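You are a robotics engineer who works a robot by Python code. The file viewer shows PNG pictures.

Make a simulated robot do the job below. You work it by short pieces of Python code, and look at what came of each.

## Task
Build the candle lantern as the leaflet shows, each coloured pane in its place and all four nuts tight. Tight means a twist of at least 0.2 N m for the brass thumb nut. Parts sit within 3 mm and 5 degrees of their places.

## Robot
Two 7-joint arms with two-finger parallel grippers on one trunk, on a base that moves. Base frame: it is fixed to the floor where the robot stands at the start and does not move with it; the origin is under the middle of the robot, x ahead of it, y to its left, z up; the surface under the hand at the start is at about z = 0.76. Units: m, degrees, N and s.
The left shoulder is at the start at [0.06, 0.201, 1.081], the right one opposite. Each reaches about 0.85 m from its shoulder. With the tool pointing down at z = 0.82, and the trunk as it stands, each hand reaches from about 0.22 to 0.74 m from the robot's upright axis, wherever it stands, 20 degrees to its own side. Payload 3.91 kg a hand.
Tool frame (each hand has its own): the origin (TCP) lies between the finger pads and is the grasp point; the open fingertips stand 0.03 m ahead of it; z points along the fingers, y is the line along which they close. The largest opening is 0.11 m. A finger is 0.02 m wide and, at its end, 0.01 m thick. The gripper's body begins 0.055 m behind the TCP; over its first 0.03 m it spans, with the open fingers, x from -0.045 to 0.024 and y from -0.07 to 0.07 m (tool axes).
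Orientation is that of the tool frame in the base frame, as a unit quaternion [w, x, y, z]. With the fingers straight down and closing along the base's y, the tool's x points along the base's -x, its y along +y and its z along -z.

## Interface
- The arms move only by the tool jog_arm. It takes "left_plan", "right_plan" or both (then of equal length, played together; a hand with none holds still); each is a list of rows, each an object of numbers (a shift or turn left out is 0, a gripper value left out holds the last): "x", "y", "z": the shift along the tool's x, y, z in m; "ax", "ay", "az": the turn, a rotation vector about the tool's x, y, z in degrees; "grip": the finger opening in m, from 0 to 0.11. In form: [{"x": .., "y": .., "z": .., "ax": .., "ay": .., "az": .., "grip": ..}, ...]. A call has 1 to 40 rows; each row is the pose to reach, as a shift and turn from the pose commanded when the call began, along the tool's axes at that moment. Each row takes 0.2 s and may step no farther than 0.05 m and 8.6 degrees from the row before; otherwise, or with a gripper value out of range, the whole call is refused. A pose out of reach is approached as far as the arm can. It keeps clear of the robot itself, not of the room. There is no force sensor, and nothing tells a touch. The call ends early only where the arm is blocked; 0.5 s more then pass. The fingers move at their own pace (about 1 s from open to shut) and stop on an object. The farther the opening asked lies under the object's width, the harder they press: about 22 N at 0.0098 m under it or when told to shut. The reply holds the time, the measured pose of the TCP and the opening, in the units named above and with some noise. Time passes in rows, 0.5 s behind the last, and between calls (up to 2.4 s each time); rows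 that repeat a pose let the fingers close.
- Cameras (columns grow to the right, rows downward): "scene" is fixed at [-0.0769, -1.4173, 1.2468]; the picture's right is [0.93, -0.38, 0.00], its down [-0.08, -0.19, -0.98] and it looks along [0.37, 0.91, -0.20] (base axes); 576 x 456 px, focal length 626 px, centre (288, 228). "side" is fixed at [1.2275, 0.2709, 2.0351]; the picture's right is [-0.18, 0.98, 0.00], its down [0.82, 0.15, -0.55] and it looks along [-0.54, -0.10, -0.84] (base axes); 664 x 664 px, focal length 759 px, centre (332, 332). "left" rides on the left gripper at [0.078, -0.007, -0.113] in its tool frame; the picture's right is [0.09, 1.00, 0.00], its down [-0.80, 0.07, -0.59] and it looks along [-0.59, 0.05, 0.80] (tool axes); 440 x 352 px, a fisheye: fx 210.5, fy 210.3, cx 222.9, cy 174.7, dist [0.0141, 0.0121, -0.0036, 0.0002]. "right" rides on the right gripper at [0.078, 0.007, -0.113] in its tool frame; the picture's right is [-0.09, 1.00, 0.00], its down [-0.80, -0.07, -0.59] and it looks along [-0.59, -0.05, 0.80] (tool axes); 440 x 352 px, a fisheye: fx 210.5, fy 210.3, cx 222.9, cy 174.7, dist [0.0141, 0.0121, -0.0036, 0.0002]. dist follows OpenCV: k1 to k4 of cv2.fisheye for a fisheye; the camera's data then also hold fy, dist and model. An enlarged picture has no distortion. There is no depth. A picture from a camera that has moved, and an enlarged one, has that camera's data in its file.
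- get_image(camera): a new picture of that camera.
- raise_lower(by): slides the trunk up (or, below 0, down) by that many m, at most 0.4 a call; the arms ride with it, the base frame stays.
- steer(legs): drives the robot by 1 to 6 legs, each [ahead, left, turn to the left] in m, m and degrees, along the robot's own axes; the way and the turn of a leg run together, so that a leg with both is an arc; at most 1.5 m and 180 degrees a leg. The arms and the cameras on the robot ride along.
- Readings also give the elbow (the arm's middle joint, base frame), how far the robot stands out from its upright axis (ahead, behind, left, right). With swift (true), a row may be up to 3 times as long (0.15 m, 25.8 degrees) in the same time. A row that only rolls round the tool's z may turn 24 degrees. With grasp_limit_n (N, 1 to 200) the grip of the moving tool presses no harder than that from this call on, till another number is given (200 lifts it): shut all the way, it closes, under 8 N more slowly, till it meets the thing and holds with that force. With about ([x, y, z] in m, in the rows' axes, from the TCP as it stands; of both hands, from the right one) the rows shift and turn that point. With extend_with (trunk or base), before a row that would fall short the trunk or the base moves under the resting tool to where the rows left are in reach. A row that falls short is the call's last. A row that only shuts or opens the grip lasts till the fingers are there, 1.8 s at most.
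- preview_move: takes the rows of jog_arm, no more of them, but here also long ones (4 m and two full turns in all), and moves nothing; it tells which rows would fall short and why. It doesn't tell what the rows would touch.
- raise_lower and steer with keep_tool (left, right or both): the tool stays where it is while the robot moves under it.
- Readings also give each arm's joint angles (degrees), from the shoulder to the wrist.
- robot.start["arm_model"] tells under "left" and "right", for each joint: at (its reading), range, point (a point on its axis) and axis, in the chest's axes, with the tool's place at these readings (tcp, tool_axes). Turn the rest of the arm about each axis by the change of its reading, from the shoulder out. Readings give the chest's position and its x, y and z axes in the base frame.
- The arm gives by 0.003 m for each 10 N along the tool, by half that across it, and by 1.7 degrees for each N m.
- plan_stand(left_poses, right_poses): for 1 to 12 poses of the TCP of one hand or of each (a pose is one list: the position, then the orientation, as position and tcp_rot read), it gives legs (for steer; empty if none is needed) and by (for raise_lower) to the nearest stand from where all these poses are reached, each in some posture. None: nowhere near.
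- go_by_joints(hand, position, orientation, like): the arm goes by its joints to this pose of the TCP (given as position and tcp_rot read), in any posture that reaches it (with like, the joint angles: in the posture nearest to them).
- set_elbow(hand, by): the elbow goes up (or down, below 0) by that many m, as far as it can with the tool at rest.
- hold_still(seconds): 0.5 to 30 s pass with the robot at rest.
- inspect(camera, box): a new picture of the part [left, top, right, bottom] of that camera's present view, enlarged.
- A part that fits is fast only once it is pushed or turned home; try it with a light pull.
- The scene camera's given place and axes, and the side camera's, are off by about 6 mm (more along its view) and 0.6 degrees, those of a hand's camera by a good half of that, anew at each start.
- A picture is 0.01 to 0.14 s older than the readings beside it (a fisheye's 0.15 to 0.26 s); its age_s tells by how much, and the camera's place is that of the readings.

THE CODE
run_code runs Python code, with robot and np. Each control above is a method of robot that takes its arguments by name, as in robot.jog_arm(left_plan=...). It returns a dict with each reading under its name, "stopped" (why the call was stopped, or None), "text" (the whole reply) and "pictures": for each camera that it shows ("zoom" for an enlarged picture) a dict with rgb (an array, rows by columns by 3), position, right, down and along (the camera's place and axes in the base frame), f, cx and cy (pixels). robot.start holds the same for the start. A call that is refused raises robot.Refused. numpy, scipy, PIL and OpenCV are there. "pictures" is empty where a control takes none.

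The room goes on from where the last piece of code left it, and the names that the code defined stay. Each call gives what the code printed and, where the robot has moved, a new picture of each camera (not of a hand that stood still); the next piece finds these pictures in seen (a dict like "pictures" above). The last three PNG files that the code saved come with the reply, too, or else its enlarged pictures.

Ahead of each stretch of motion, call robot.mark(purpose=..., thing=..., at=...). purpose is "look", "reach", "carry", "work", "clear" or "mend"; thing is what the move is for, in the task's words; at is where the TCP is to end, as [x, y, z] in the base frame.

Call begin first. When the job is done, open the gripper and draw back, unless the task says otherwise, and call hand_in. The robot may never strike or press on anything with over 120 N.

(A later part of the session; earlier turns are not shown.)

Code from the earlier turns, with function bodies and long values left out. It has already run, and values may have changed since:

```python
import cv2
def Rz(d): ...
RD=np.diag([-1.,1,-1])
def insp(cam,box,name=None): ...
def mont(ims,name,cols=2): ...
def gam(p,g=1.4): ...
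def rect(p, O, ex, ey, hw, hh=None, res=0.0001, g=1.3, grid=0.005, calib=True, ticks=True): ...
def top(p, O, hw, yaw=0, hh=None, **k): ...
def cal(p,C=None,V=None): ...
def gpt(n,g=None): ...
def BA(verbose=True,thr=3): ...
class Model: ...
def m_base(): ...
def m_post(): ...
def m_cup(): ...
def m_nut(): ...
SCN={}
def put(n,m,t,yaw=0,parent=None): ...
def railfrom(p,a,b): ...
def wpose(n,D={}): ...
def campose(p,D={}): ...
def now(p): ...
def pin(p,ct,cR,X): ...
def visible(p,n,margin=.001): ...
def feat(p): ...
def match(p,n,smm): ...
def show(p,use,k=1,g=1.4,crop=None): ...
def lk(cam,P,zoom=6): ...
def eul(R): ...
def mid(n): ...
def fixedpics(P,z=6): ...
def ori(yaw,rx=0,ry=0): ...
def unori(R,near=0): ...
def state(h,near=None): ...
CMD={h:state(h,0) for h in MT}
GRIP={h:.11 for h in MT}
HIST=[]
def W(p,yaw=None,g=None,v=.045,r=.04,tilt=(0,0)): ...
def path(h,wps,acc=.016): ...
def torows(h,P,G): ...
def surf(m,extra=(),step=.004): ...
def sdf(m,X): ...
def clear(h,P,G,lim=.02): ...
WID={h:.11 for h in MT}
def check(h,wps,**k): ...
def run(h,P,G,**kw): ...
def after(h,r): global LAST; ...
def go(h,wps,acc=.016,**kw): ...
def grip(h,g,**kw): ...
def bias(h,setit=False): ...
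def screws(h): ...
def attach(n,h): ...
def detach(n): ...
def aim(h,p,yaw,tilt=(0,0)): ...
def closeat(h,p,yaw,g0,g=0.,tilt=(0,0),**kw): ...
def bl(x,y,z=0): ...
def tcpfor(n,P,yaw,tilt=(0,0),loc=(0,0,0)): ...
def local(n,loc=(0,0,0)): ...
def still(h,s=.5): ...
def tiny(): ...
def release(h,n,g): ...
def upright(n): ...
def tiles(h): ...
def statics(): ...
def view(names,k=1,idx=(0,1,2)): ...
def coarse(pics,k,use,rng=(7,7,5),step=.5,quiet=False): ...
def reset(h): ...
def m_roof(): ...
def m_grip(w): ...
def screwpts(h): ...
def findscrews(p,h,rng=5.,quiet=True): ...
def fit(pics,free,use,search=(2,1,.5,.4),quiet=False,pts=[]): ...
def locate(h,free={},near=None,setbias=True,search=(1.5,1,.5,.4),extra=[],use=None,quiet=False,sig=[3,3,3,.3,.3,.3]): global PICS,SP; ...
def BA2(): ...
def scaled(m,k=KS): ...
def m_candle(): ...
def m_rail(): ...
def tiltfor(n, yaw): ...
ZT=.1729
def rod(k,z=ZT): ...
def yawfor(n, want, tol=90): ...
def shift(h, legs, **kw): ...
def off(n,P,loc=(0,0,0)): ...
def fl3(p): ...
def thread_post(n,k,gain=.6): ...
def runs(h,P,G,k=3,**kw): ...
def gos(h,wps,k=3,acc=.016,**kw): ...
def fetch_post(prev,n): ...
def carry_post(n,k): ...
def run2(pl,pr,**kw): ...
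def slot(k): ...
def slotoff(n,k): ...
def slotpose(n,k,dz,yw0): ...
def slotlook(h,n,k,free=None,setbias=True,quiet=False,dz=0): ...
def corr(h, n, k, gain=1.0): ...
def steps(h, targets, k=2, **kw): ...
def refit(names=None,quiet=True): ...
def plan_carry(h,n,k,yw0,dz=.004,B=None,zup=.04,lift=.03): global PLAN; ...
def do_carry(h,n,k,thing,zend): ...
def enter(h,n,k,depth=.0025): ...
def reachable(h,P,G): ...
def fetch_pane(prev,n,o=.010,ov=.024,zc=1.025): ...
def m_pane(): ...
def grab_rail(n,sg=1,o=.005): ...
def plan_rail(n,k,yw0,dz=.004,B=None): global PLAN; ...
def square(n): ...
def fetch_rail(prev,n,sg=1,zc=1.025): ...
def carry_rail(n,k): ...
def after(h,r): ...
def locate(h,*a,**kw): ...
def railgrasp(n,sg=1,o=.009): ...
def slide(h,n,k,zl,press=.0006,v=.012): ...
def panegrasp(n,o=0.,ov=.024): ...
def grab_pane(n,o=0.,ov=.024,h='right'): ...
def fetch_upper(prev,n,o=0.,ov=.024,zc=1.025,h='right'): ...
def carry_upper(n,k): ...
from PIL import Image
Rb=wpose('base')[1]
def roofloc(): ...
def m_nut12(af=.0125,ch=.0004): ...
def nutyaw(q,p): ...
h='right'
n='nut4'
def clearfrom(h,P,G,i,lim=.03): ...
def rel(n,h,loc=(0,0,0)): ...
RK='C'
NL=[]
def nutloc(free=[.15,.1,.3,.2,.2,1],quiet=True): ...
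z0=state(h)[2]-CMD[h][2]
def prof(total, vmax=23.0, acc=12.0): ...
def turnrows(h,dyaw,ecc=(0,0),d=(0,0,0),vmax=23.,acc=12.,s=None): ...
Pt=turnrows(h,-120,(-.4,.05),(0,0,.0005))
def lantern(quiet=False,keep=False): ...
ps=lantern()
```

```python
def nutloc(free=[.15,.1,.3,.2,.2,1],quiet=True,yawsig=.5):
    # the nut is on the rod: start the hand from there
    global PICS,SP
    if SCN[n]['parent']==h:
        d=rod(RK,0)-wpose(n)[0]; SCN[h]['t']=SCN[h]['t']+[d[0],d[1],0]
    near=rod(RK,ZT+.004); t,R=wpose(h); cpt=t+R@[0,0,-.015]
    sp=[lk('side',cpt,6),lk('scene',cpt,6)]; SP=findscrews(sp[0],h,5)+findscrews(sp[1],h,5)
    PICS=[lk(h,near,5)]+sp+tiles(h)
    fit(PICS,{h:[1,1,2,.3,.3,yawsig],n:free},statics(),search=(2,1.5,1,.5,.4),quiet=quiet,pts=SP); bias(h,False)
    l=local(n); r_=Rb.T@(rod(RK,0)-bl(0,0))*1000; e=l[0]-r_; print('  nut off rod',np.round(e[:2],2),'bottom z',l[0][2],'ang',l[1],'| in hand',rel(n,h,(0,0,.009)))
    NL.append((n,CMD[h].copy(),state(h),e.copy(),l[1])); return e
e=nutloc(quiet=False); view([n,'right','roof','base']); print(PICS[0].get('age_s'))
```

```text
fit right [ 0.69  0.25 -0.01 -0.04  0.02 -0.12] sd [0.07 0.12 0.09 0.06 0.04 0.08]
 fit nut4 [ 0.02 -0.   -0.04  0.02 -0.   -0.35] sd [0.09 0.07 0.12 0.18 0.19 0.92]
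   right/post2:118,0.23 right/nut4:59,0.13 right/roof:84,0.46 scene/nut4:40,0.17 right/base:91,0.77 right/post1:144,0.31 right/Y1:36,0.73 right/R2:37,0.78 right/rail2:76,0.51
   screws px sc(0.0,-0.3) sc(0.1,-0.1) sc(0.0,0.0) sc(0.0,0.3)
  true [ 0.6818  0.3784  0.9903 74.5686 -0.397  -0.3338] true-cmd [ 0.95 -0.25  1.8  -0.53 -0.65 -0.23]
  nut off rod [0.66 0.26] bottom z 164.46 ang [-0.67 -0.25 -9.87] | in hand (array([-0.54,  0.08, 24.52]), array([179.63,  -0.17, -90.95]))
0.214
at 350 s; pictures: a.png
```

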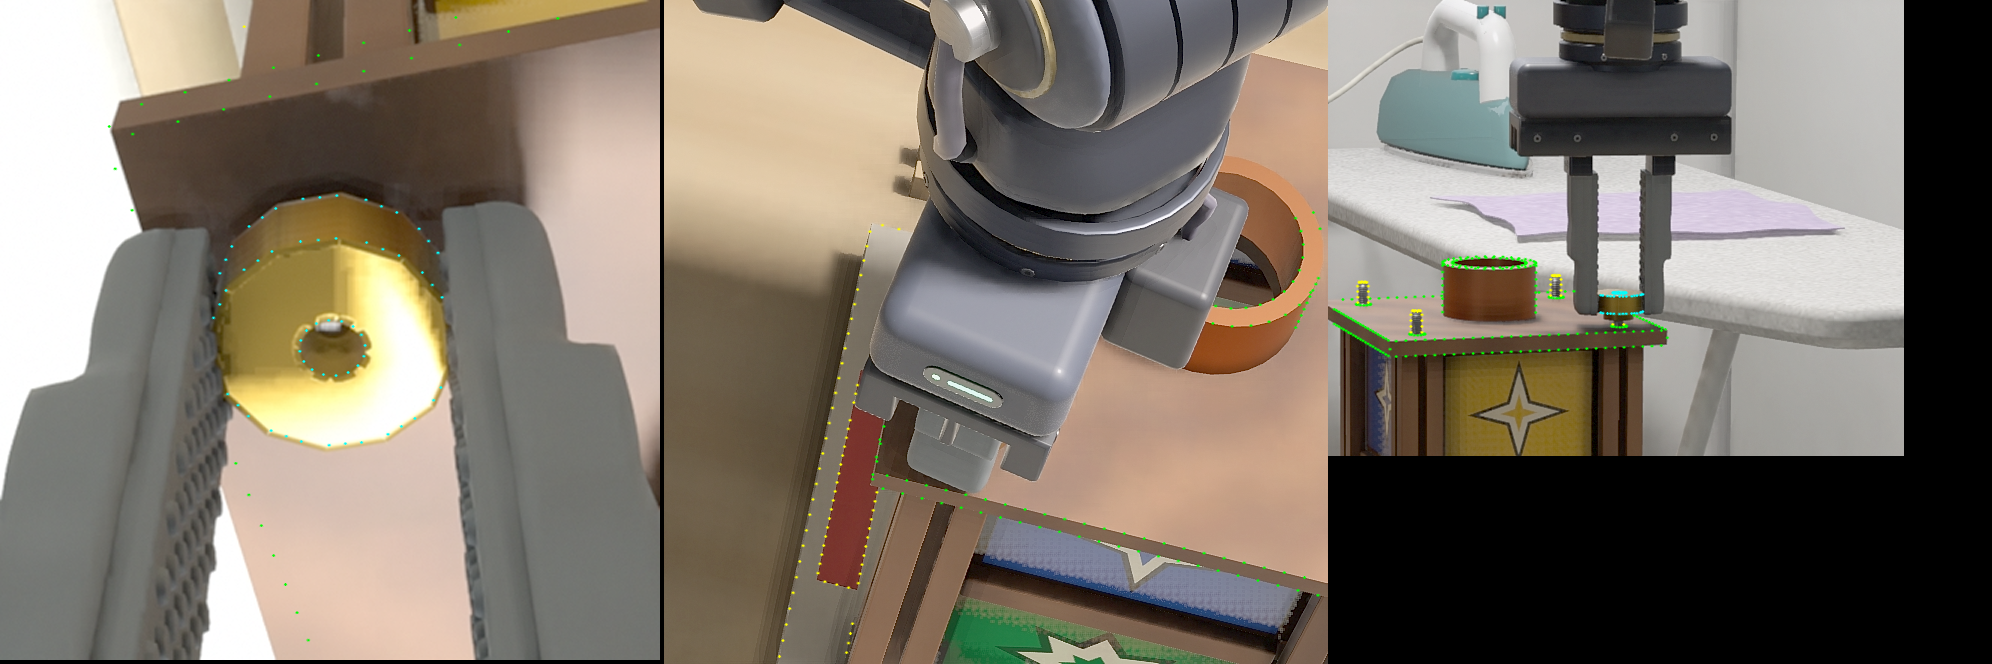

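```python
Pt=turnrows(h,-210,(-.4,.05),(0,0,-.0001))
runs(h,Pt,[0.]*len(Pt),k=3); e=nutloc(quiet=False); view([n,'right','roof','base']); print(LAST['right joints allow a turn about the tool\'s z of'])
```

```text
t 353.1 right aim [   0.6821    0.3792    0.9903 -135.3112   -0.3529   -0.3589] read-aim [-1.  -0.4 -0.9  0.3  0.3  0.1] w 0.0234 q [-28.9, 57.3, -28.9, 67.9, 4.8, 62.5, 153.6] trunk 0.031
 fit right [ 0.25  0.15 -0.43  0.2   0.05  0.1 ] sd [0.05 0.06 0.06 0.02 0.02 0.03]
 fit nut4 [-0.1   0.02 -0.2   0.02  0.06 -0.32] sd [0.07 0.07 0.1  0.18 0.18 0.91]
   right/post2:107,0.25 right/nut4:62,0.13 right/roof:231,0.06 side/nut4:20,0.16 scene/nut4:42,0.19 right/base:172,0.12 right/post4:172,0.12 right/G2:36,0.84 right/rail3:90,0.16
   screws px sc(0.2,0.2) sc(0.0,0.1) sc(0.1,0.1) sc(-0.2,-0.5)
  true [   0.6817    0.3792    0.9898 -135.0375    0.0142   -0.1961] true-cmd [ 0.56 -0.24  1.39 -0.14 -0.24 -0.1 ]
  nut off rod [0.14 0.2 ] bottom z 164.15 ang [ -0.57   0.29 140.83] | in hand (array([-0.64,  0.1 , 24.32]), array([179.58,  -0.16, -91.26]))
[40.0, -360.0]
at 353 s; pictures: scene, right, side, a.png
```

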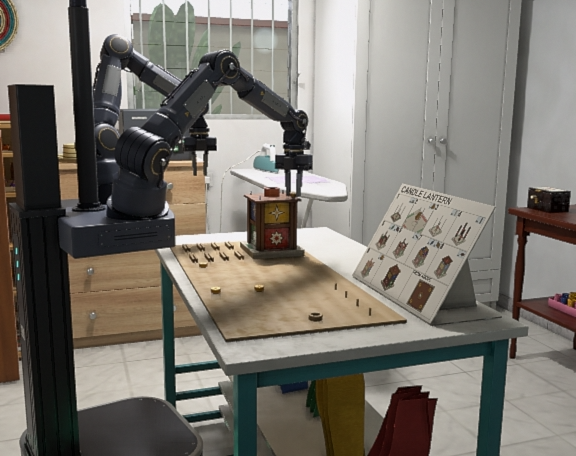

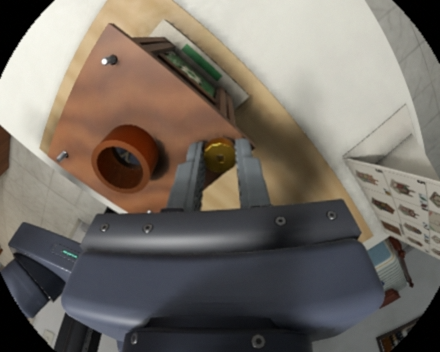

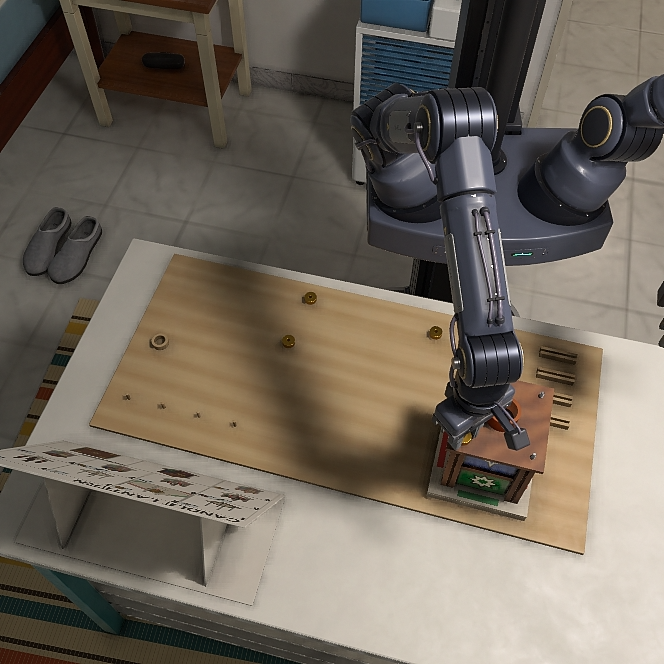

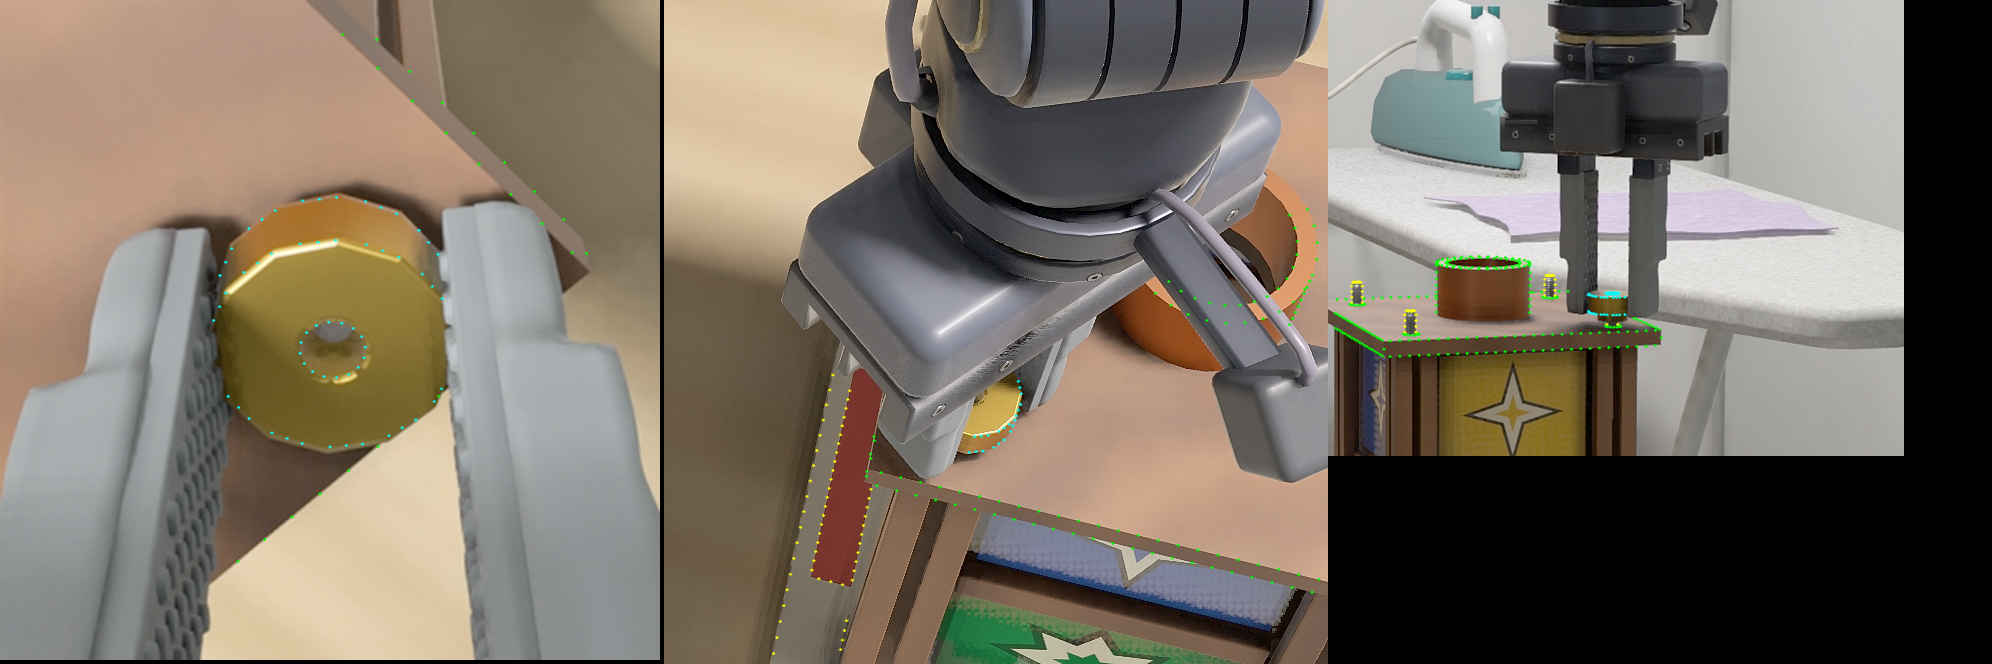

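```python
def sidev(pc,O,hw=.02,hh=.014,res=.00005,g=1.5,grid=.002):
    d=O-cal(pc)['position']; e=np.cross(d,[0,0,1]); e/=np.linalg.norm(e)
    return rect(pc,O,e,[0,0,-1],hw,hh,res=res,g=g,grid=grid)
ZR=.1609
pc=lk('scene',rod(RK,ZR+.006),6); SV=[pc]
a=sidev(pc,rod(RK,ZR+.008))
ph=lk(h,rod(RK,ZT),6); b=top(ph,rod(RK,ZT),.014,yaw=state(h)[3],res=.00005,g=1.3,grid=.002)
mont([a,b],'a.png',2)
```

```text
at 353 s; pictures: a.png
```

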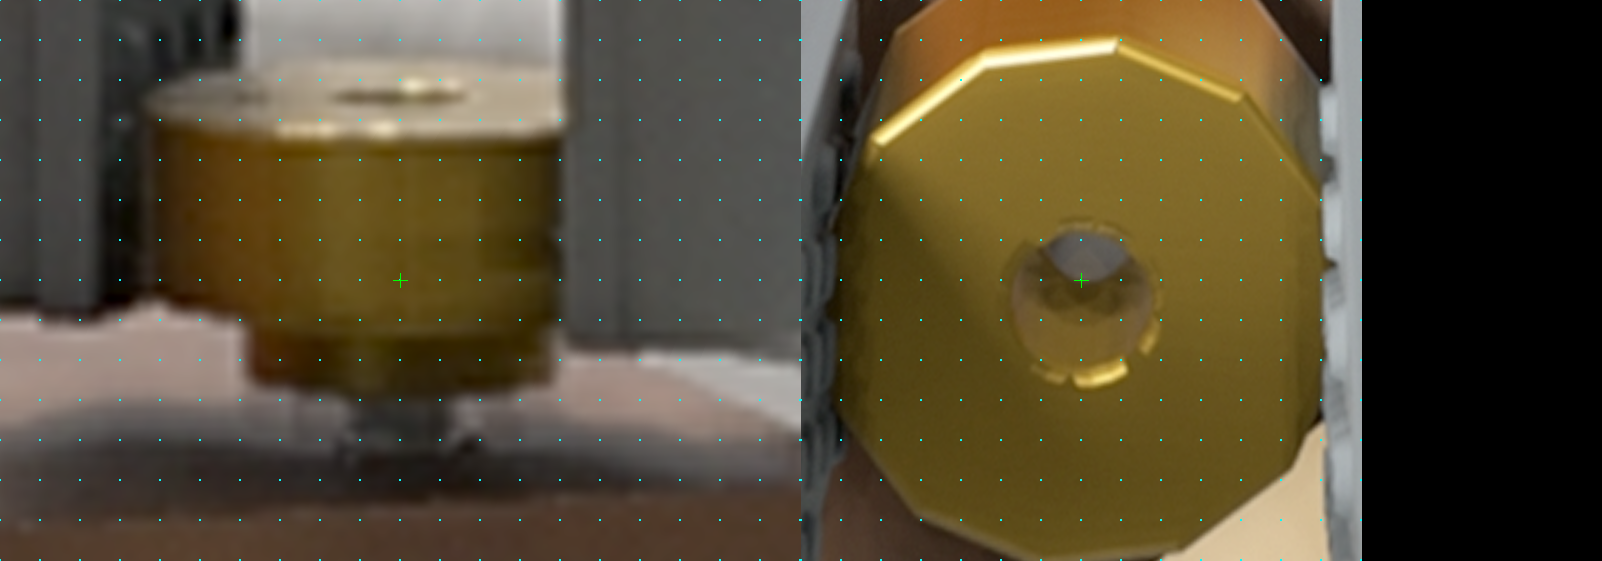

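```python
GZ=.0336; PITCH=.001
def cmdfor(k,zb,b): return rod(k,zb+GZ)-np.array(b)
def nutz(k,nm=None,z0=None,show_=False):
    # height of the nut from the fixed scene camera; the nut is on rod k
    nm=nm or n; par=SCN[nm]['parent']; t,R=wpose(nm); y=eul(R)[2]
    z=(t[2]-bl(0,0)[2]) if z0 is None else z0
    SCN[nm].update(t=rod(k,z),R=Rz(y),parent=None)
    pc=lk('scene',rod(k,ZR+.006),6); ps=lk('side',rod(k,ZR+.006),6)
    fit([pc,ps],{nm:[.2,.2,1,0,0,3]},[nm],search=(1,.6,.4),quiet=True); l=local(nm); print('  nut',l)
    if par: attach(nm,par)
    return l[0][2]*1e-3,pc
def stroke(k,zb,back,fwd,b,kk=0,vmax=23.,extra=.0002):
    s=CMD[h].copy(); c=cmdfor(k,zb,b)
    Pb=turnrows(h,back,(0,0),c-s[:3]); Pf=turnrows(h,-fwd,(0,0),(0,0,-fwd/360*PITCH-extra),s=Pb[-1],vmax=vmax) if fwd else []
    P=[s]+Pb+[Pb[-1]]+Pf+([Pf[-1]]*kk if fwd else []); G=[.034]*(1+len(Pb))+[0.]*(len(P)-1-len(Pb))
    return P,G
BC=(.00045,-.0004,.0005)
P,G=stroke(RK,.1640,330,330,BC); print(len(P))
R_=torows(h,P,G); print([round(r['az']) for r in R_])
run(h,P,G)
zb,pc=nutz(RK,z0=.1631); SV.append(pc)
ps=lantern(quiet=True)
mont([sidev(q,rod(RK,ZR+.008)) for q in SV[-2:]],'a.png',2)
```

```text
34
[0, -8, -28, -51, -74, -97, -119, -142, -165, -188, -211, -233, -256, -279, -302, -322, -330, -330, -322, -302, -279, -256, -233, -211, -188, -165, -142, -119, -97, -74, -51, -28, -8, 0]
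t 361.9 right aim [   0.6819    0.3787    0.9902 -135.3112   -0.3529   -0.3589] read-aim [ 0.3 -0.6 -2.9  0.3  0.5  0. ] w 0.0246 q [-29.5, 57.2, -29.9, 68.5, 5.9, 62.0, 152.9] trunk 0.031
  nut (array([ 54.92, -54.97, 163.11]), array([  0.  ,   0.  , 143.07]))
  moved {'base': (array([ 0.03, -0.01,  0.02]), array([-0.02,  0.01,  0.01])), 'roof': (array([-0.02,  0.01, -0.03]), array([-0.05, -0.02, -0.01]))}
at 362 s; pictures: scene, side, a.png
```

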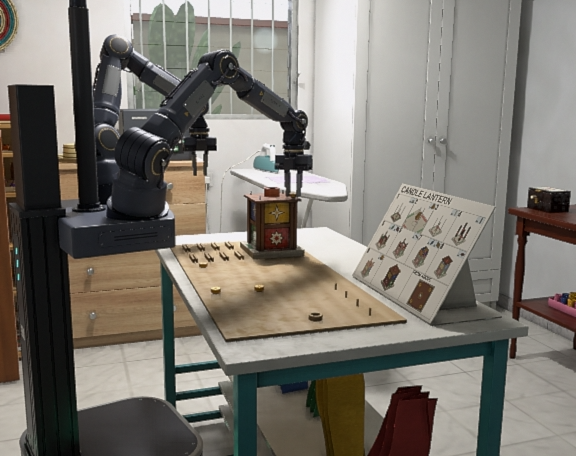

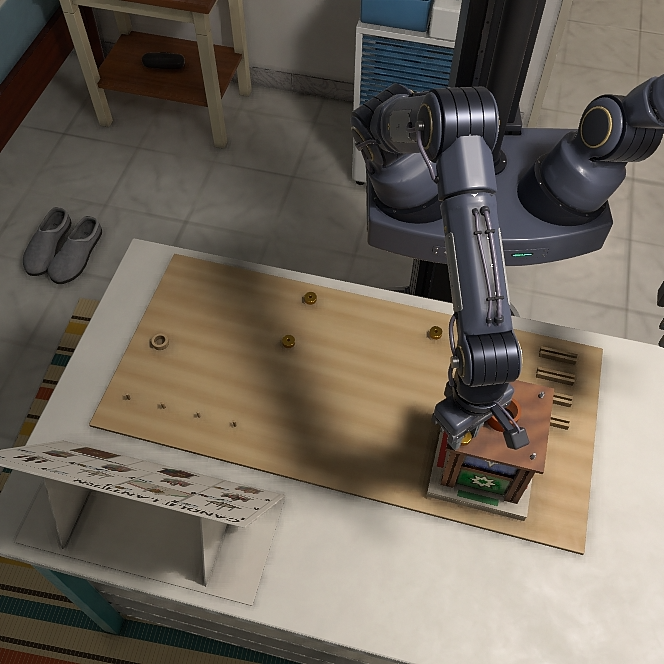

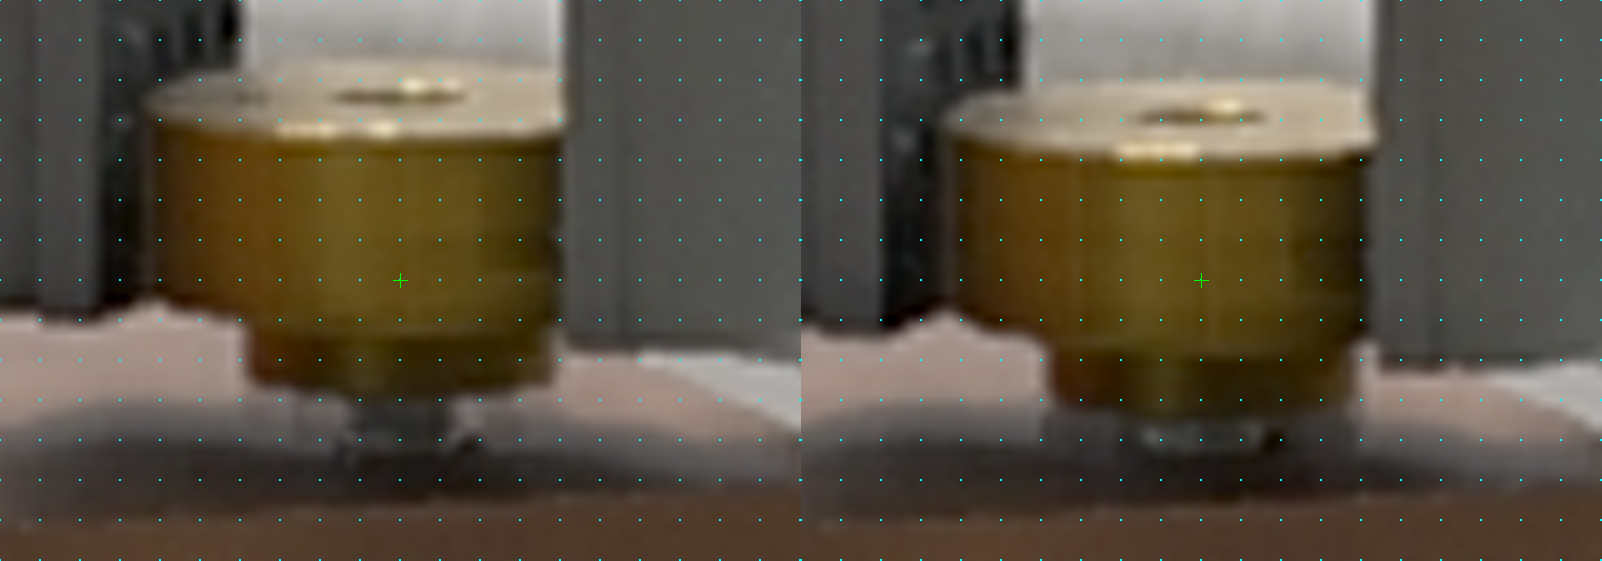

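```python
def dzpic(p1,p2,k,z1):
    a=rect_s(p1,k,z1+.012,.007,.0045); b=rect_s(p2,k,z1+.011,.008,.0075)
    C=cv2.matchTemplate(b,a,cv2.TM_CCOEFF_NORMED); j,i=np.unravel_index(C.argmax(),C.shape)
    return round((j-(b.shape[0]-a.shape[0])/2)*.025+1.,3),round(float(C.max()),2)
def rect_s(pc,k,z,hw,hh):
    O=rod(k,z); d=O-cal(pc)['position']; e=np.cross(d,[0,0,1]); e/=np.linalg.norm(e)
    return rect(pc,O,e,[0,0,-1],hw,hh,res=.000025,g=1.5,ticks=False)
print(dzpic(SV[0],SV[1],RK,.1640))
P,G=stroke(RK,.1631,330,330,BC)
run(h,P,G)
zb,pc=nutz(RK,z0=.1622); SV.append(pc); print(dzpic(SV[1],SV[2],RK,.1631))
mont([sidev(q,rod(RK,ZR+.008)) for q in SV[-2:]],'a.png',2)
```

```text
(np.float64(0.975), 0.99)
t 370.3 right aim [   0.6819    0.3787    0.9893 -135.3112   -0.3529   -0.3589] read-aim [-1.8  0.8 -1.5  0.3  0.3  0.1] w 0.0246 q [-28.7, 57.1, -28.4, 68.4, 4.5, 61.9, 153.8] trunk 0.031
  nut (array([ 54.91, -55.02, 162.22]), array([  0.  ,   0.  , 144.47]))
(np.float64(0.925), 0.99)
at 370 s; pictures: scene, side, a.png
```

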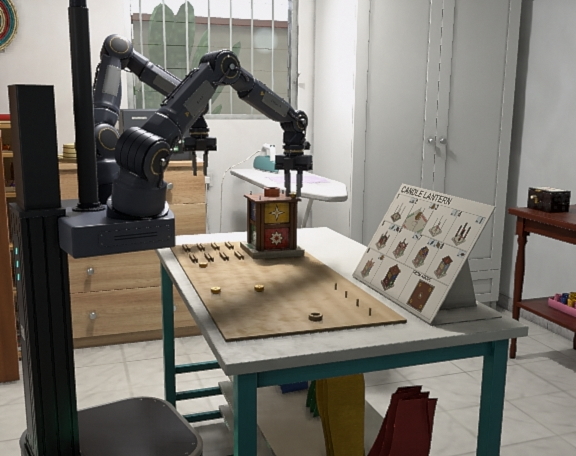

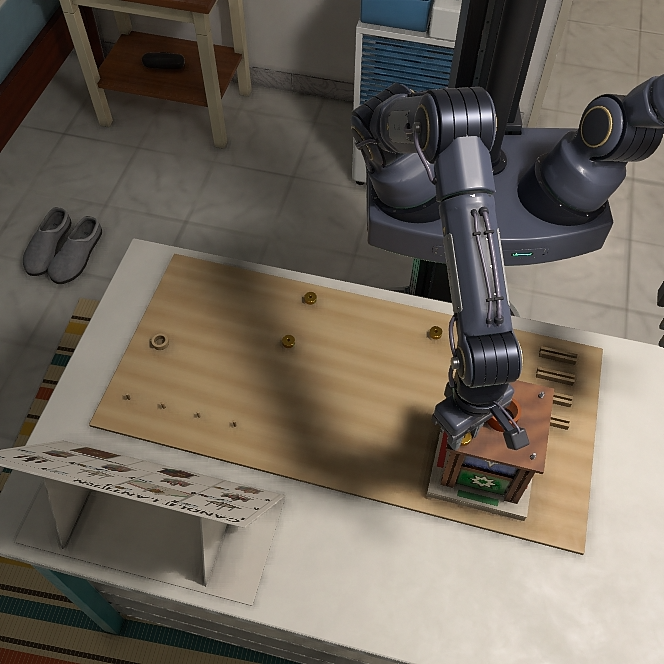

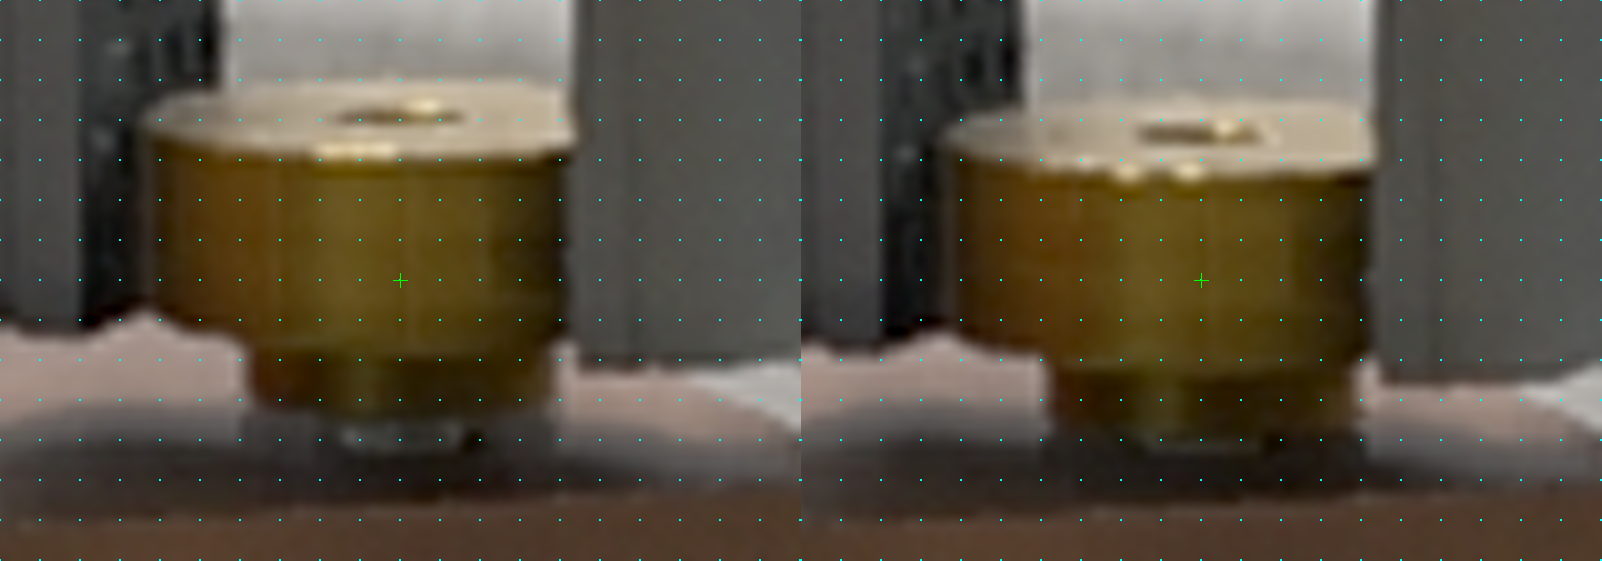

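```python
P,G=stroke(RK,.1622,330,330,BC)
run(h,P,G)
zb,pc=nutz(RK,z0=.1613); SV.append(pc); print(dzpic(SV[2],SV[3],RK,.1622))
print([ (round(x['rd'][3]-x['cmd'][3],2)) for x in HIST[-8:]])
mont([sidev(q,rod(RK,ZR+.008)) for q in SV[-2:]],'a.png',2)
```

```text
t 378.8 right aim [   0.6819    0.3787    0.9884 -135.3112   -0.3529   -0.3589] read-aim [-0.7  0.1 -1.8  0.2  0.4  0.3] w 0.0234 q [-28.6, 57.2, -28.3, 68.4, 4.4, 61.9, 153.8] trunk 0.031
  nut (array([ 54.92, -54.99, 161.33]), array([  0.  ,   0.  , 145.31]))
(np.float64(0.925), 0.98)
[np.float64(-0.04), np.float64(-0.04), np.float64(-0.04), np.float64(-0.21), np.float64(-0.07), np.float64(-0.07), np.float64(-0.07), np.float64(-0.18)]
at 379 s; pictures: scene, side, a.png
```

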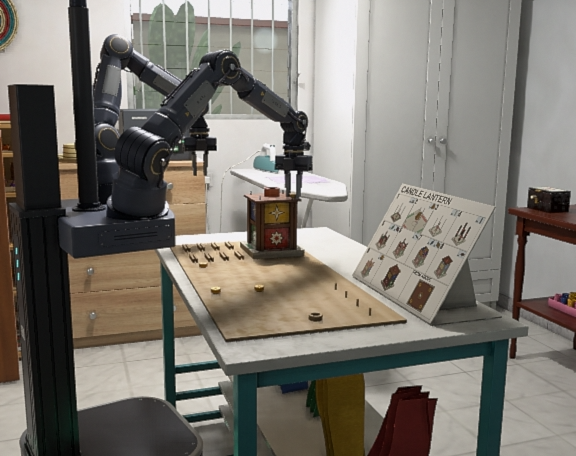

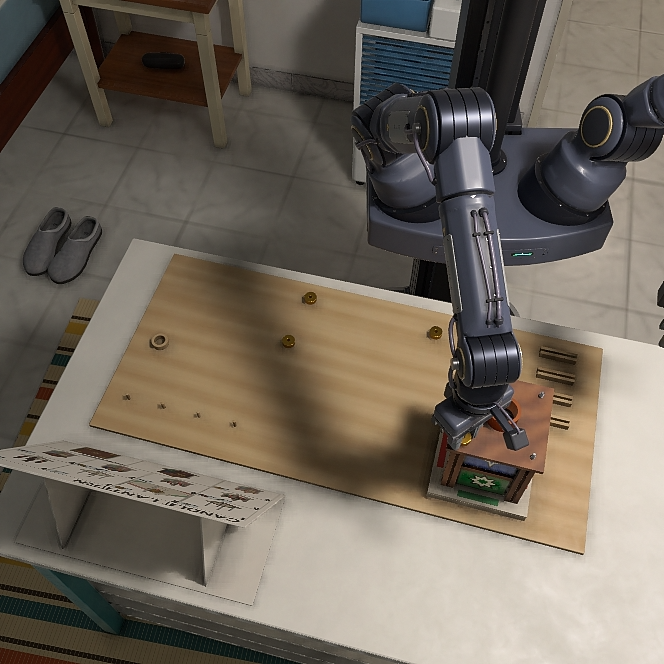

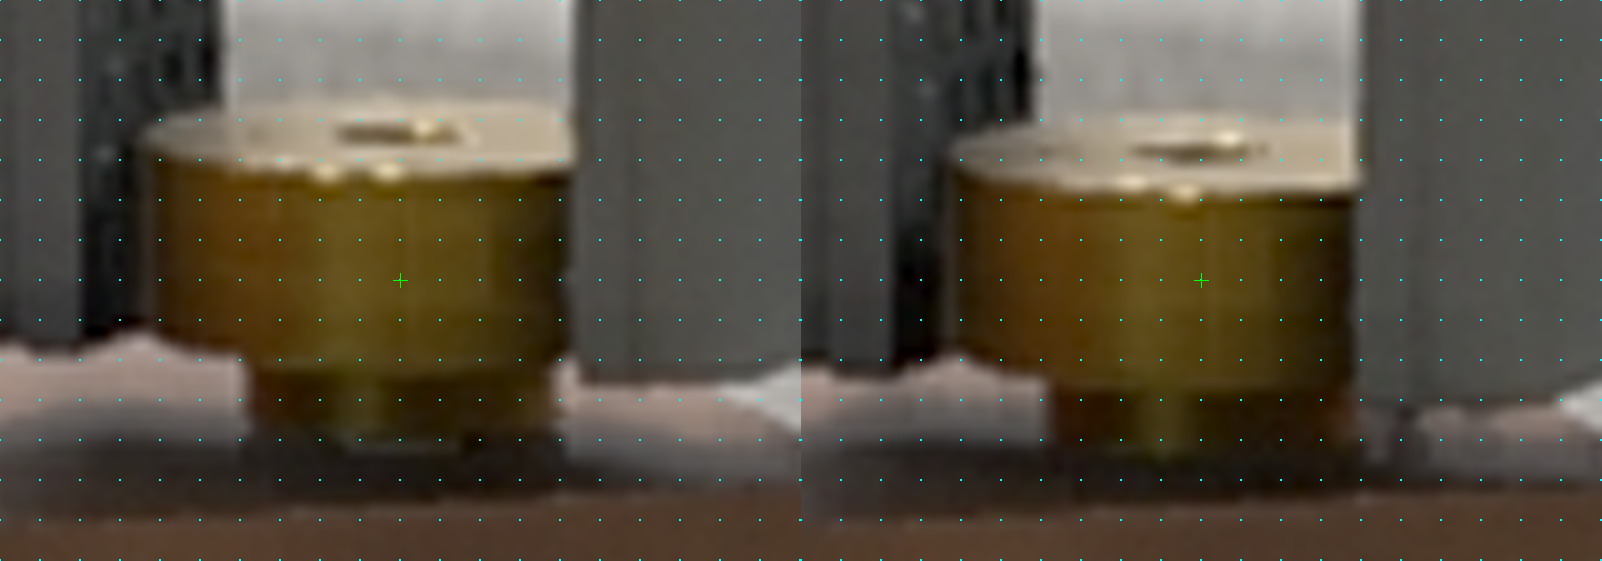

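```python
def nutangle(hh=None):
    # angle of the nut's flats against the fingers, from the hand camera (degrees, seen from above, mod 30)
    hh=hh or h; th,Rh=wpose(hh); ph=lk(hh,wpose(n)[0]+[0,0,.012],6); best=[]; old=dict(SCN[n])
    for y0 in(-12,-6,0,6,12):
        SCN[n].update(parent=hh,t=np.array([0,0,GZ]),R=RD.T@Rz(y0))
        fit([ph],{n:[1,1,1,0,0,8]},[n],search=(1.5,1,.5,.3),quiet=True)
        m=match(ph,n,.3); t,R=wpose(n); e=((pin(ph,*campose(ph),m[0]@R.T+t)[0]-m[2])*m[1]).sum(1)/m[4]
        a=(eul(wpose(n)[1])[2]-state(hh)[3]+15)%30-15
        best.append((np.mean(np.minimum(np.abs(e),.25)),round(a,1),SCN[n]['t'].copy(),SCN[n]['R'].copy()))
    b=min(best,key=lambda x:x[0]); SCN[n].update(t=b[2],R=b[3]); print('  flats vs fingers',[(round(x[0],3),x[1]) for x in best],'in hand',np.round(b[2]*1000,2))
    return b[1],ph
a,ph=nutangle(); Image.fromarray(show(ph,[n],1,1.3)).save('a.png')
```

```text
flats vs fingers [(np.float64(0.087), np.float64(10.5)), (np.float64(0.122), np.float64(-1.2)), (np.float64(0.08), np.float64(6.5)), (np.float64(0.081), np.float64(7.3)), (np.float64(0.077), np.float64(8.0))] in hand [ 0.55  0.11 32.39]
at 379 s; pictures: a.png
```

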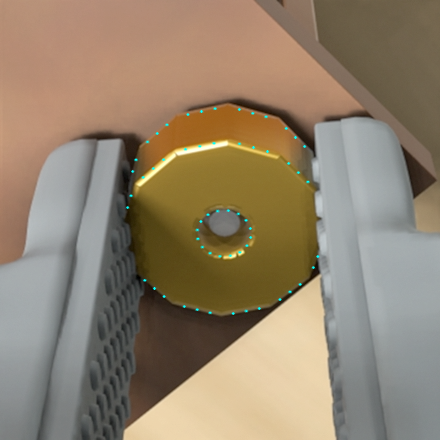

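```python
def nuttop(ph,hw=.016,res=.00008,g=1.3,c=None):
    # nut's top face, rectified in the hand's frame (hand camera picture); up = tool +x, right = tool +y
    th,Rh=wpose(ph['cam']); t,R=wpose(n); O=t+R@[0,0,.0137] if c is None else c
    a=np.arange(-round(hw/res),round(hw/res)+1)*res; A,B=np.meshgrid(a,a); X=O+A.reshape(-1,1)*Rh[:,1]-B.reshape(-1,1)*Rh[:,0]
    uv=(pin(ph,*campose(ph),X)[0]-.5).astype(np.float32).reshape(*A.shape,2)
    return cv2.remap(gam(ph,g),uv[...,0],uv[...,1],cv2.INTER_CUBIC)
def polyang(im,res=.00008):
    g=cv2.GaussianBlur(np.log(im.astype(np.float32)+8),(0,0),1.2); gx=cv2.Sobel(g,cv2.CV_32F,1,0); gy=cv2.Sobel(g,cv2.CV_32F,0,1)
    N=im.shape[0]; y,x=np.mgrid[:N,:N]-(N-1)/2; r=np.hypot(x,y)*res
    Jxx=(gx*gx).sum(2);Jyy=(gy*gy).sum(2);Jxy=(gx*gy).sum(2); th=.5*np.arctan2(2*Jxy,Jxx-Jyy); mag=np.sqrt(Jxx+Jyy); ph_=np.arctan2(y,x)
    m=(r>.0115)&(r<.0138)&(np.abs(x)*res<.0105)&(np.abs(np.cos(th-ph_))>.93)
    w=np.minimum(mag,np.percentile(mag[m],90))[m]**2; z=(w*np.exp(12j*th[m])).sum()/w.sum()
    return round(-np.degrees(np.angle(z))/12,2),round(abs(z),2)
im=nuttop(ph); print(polyang(im)); Image.fromarray(im).resize((802,802),Image.BICUBIC).save('a.png')
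```

```text
(np.float32(7.74), np.float32(0.8))
at 379 s; pictures: a.png
```

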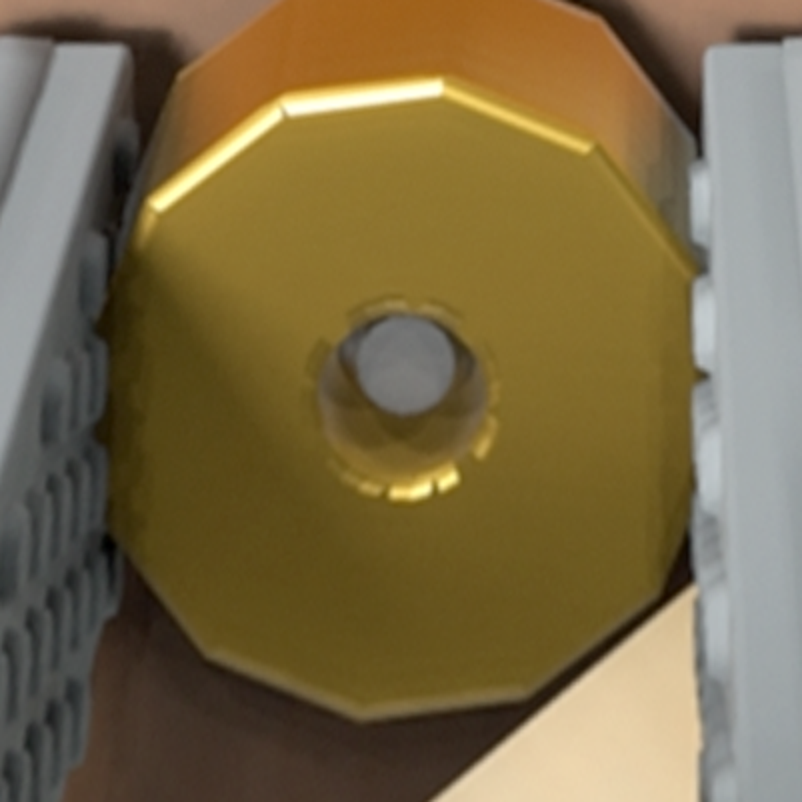

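```python
TL=[]
def torq():
    global PICS,SP
    attach(n,h) if SCN[n]['parent'] is None else None
    d=rod(RK,0)-wpose(n)[0]; SCN[h]['t']=SCN[h]['t']+[d[0],d[1],0]
    SCN[h]['t'][2]=CMD[h][2]+.0007
    near=rod(RK,ZT); t,R=wpose(h); cpt=t+R@[0,0,-.015]
    sp=[lk('side',cpt,6),lk('scene',cpt,6)]; SP=findscrews(sp[0],h,5)+findscrews(sp[1],h,5)
    PICS=[lk(h,near,5)]+sp+tiles(h)+[insp(h,b) for b in([20,100,166,246],[280,100,426,246])]
    fit(PICS,{h:[1,1,2,.3,.3,1.]},[q for q in statics() if q!=n and q[0] not in 'GRBY'],search=(2,1.5,1,.5,.4),quiet=True,pts=SP)
    st=state(h); ph=lk(h,rod(RK,ZT+.002),6); z=local(n)[0][2]
    a,c=polyang(nuttop(ph,c=rod(RK,.1747)))
    gv=st[3]-CMD[h][3]; rd=HIST[-1]['rd'][3]-CMD[h][3]
    print('  cmd yaw %.1f give vision %.2f reading %.2f | nut vs fingers %.1f (%.2f) nut abs %.1f | pos'%(CMD[h][3],gv,rd,a,c,(st[3]+a)%30),np.round((st-CMD[h])[:3]*1000,2),np.round(st[4:],2),'w',WID[h])
    TL.append((n,CMD[h][3],gv,rd,a)); return gv,a,ph
P,G=stroke(RK,.1613,247.7,90,BC,kk=3)
run(h,P,G); gv,a,ph=torq(); zb,pc=nutz(RK,z0=.1611); SV.append(pc)
view([n,'right','roof','base'])
```

```text
t 385.0 right aim [ 0.6819  0.3787  0.9881 22.3888 -0.3529 -0.3589] read-aim [-0.3  0.6 -1.1  0.3  0.4  0.1] w 0.0249 q [-11.0, 54.2, 5.2, 68.3, -26.3, 65.0, 13.8] trunk 0.031
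  cmd yaw 22.8 give vision 0.06 reading -0.07 | nut vs fingers -0.9 (0.54) nut abs 22.0 | pos [-0.04 -0.5   1.03] [-0.17  0.05] w 0.0249
  nut (array([ 54.95, -55.03, 161.05]), array([ 0.  ,  0.  , 35.75]))
at 385 s; pictures: scene, right, side, a.png
```

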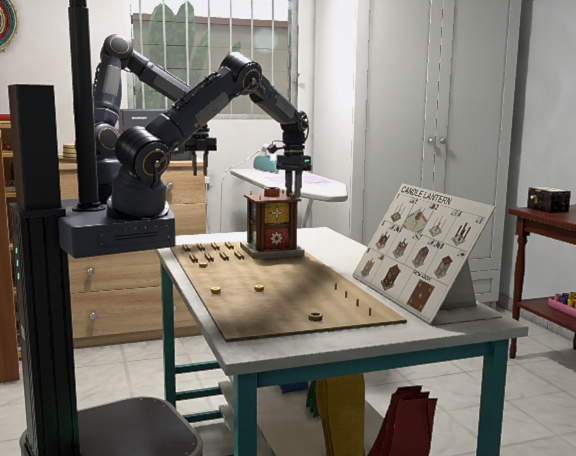

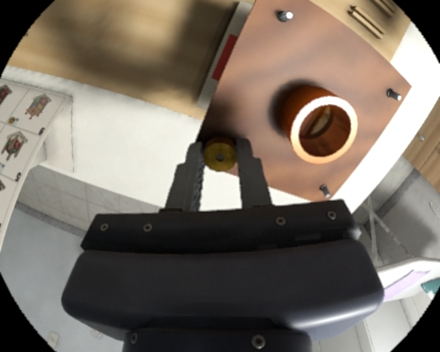

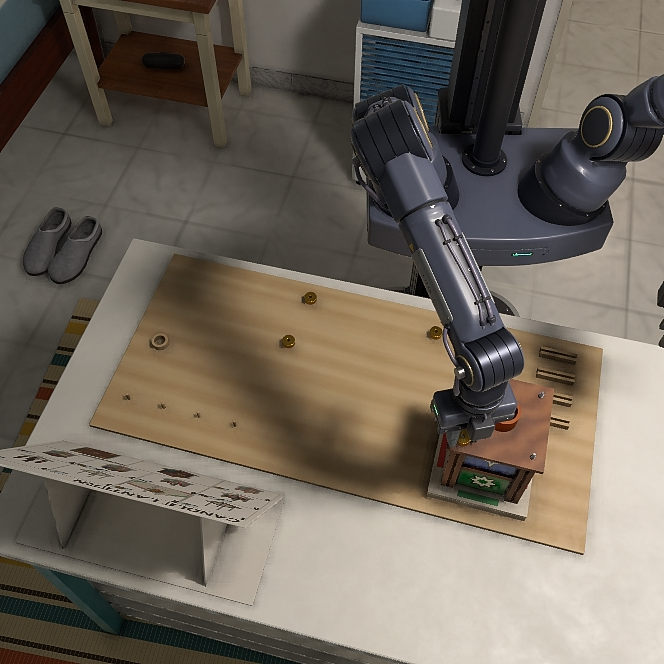

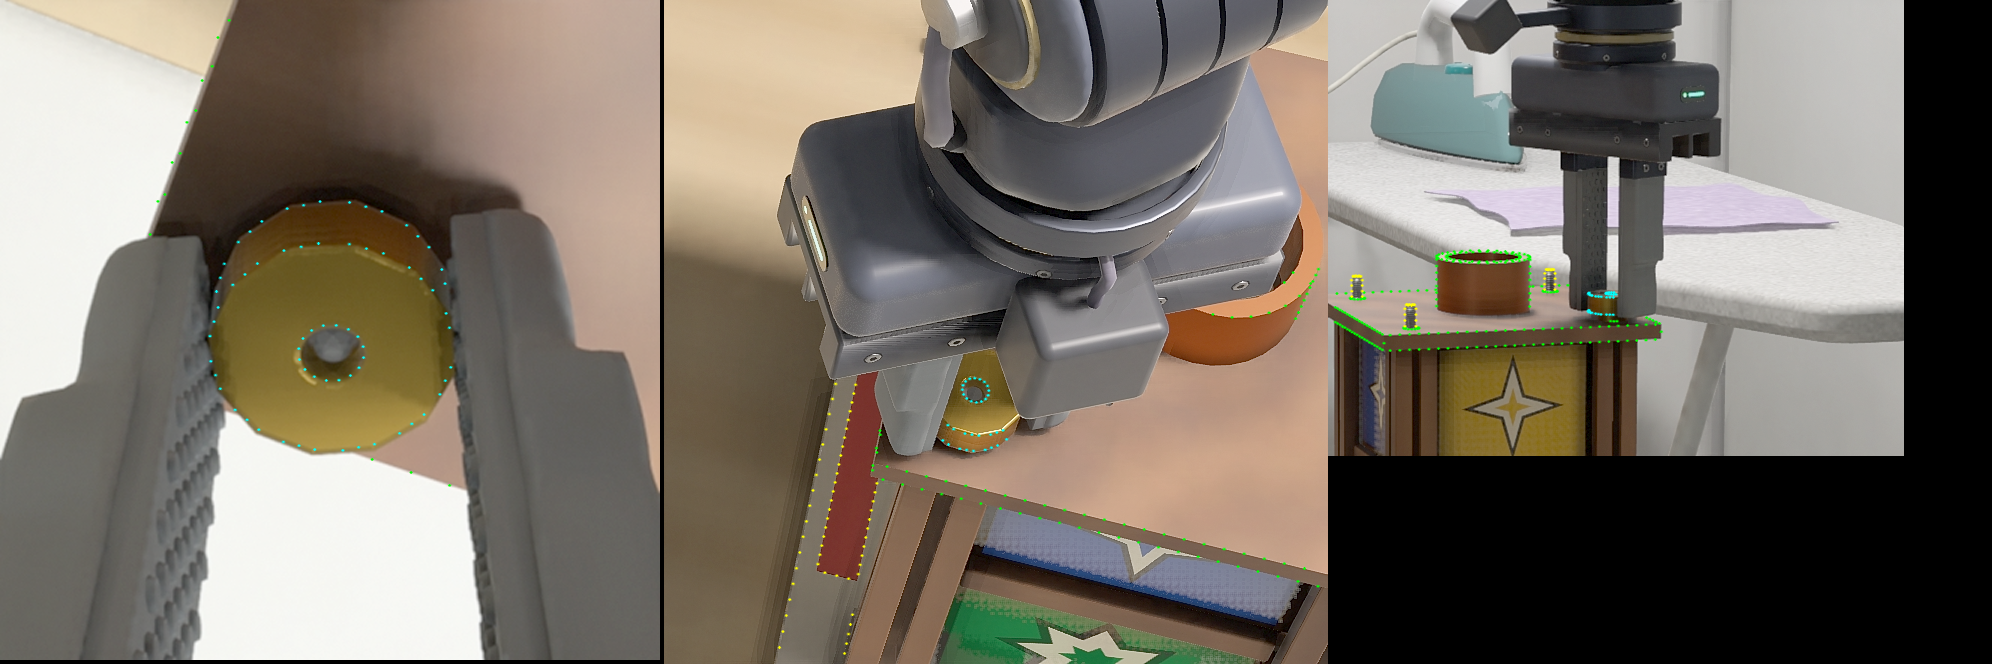

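```python
def nudge(a,vmax=8.):
    Pt=turnrows(h,-a,(0,0),(0,0,-a/360*PITCH),vmax=vmax,acc=6.); runs(h,Pt,[GRIP[h]]*len(Pt),k=2); return torq()
for i in range(4):
    gv,a,ph=nudge(20)
    if gv>.22 or abs(a+.9)>1.5: break
Image.fromarray(nuttop(ph,c=rod(RK,.1747))).save('a.png')
```

```text
t 386.3 right aim [ 0.6819  0.3787  0.9881  2.3888 -0.3529 -0.3589] read-aim [-0.4  0.6 -1.2  0.6  0.4  0. ] w 0.0249 q [-12.4, 53.9, 2.6, 68.5, -24.0, 64.4, 32.3] trunk 0.031
  cmd yaw 2.8 give vision 0.28 reading 0.18 | nut vs fingers -0.3 (0.59) nut abs 2.8 | pos [-0.31 -0.47  0.84] [0.08 0.1 ] w 0.0249
at 386 s; pictures: scene, right, side, a.png
```

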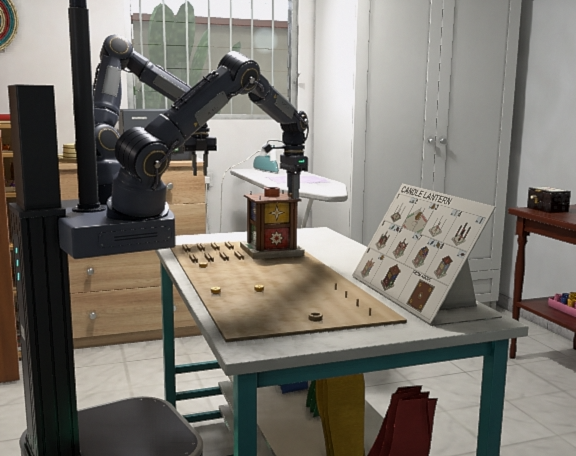

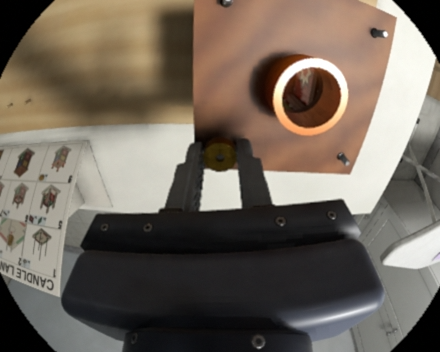

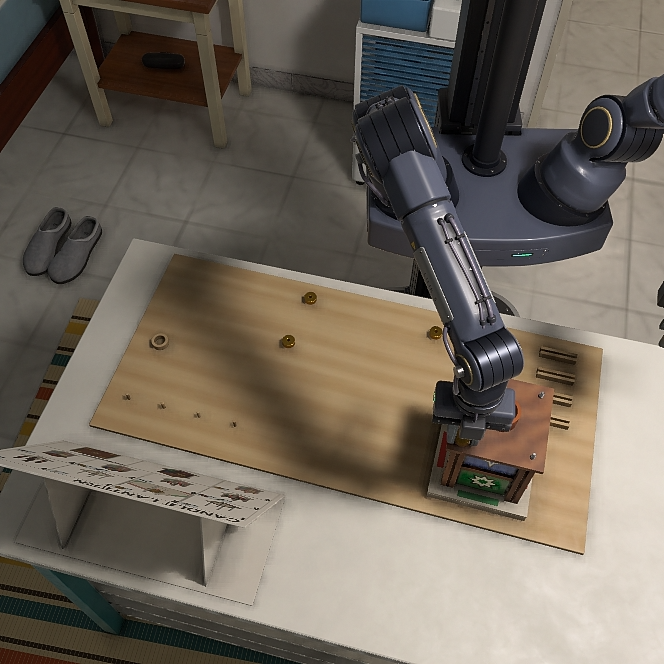

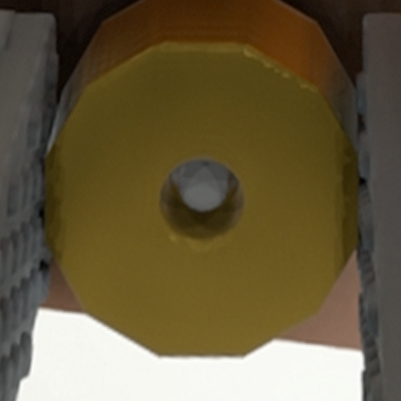

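```python
gv,a,ph=nudge(10); ps=lantern(quiet=True)
Image.fromarray(nuttop(ph,c=rod(RK,.1747))).save('a.png')
```

```text
t 387.5 right aim [ 0.6819  0.3787  0.988  -7.6112 -0.3529 -0.3589] read-aim [-0.3  0.6 -1.2  0.3  0.4  0. ] w 0.0249 q [-13.6, 53.8, 0.3, 68.5, -22.0, 64.0, 41.5] trunk 0.031
  cmd yaw -7.2 give vision 0.25 reading -0.14 | nut vs fingers -0.2 (0.63) nut abs 22.8 | pos [-0.3  -0.41  0.73] [0.21 0.34] w 0.0249
  moved {'base': (array([ 0.03, -0.06,  0.02]), array([-0.02,  0.01,  0.02])), 'roof': (array([ 0.03, -0.04, -0.04]), array([-0.03,  0.02, -0.06]))}
at 387 s; pictures: scene, right, side, a.png
```

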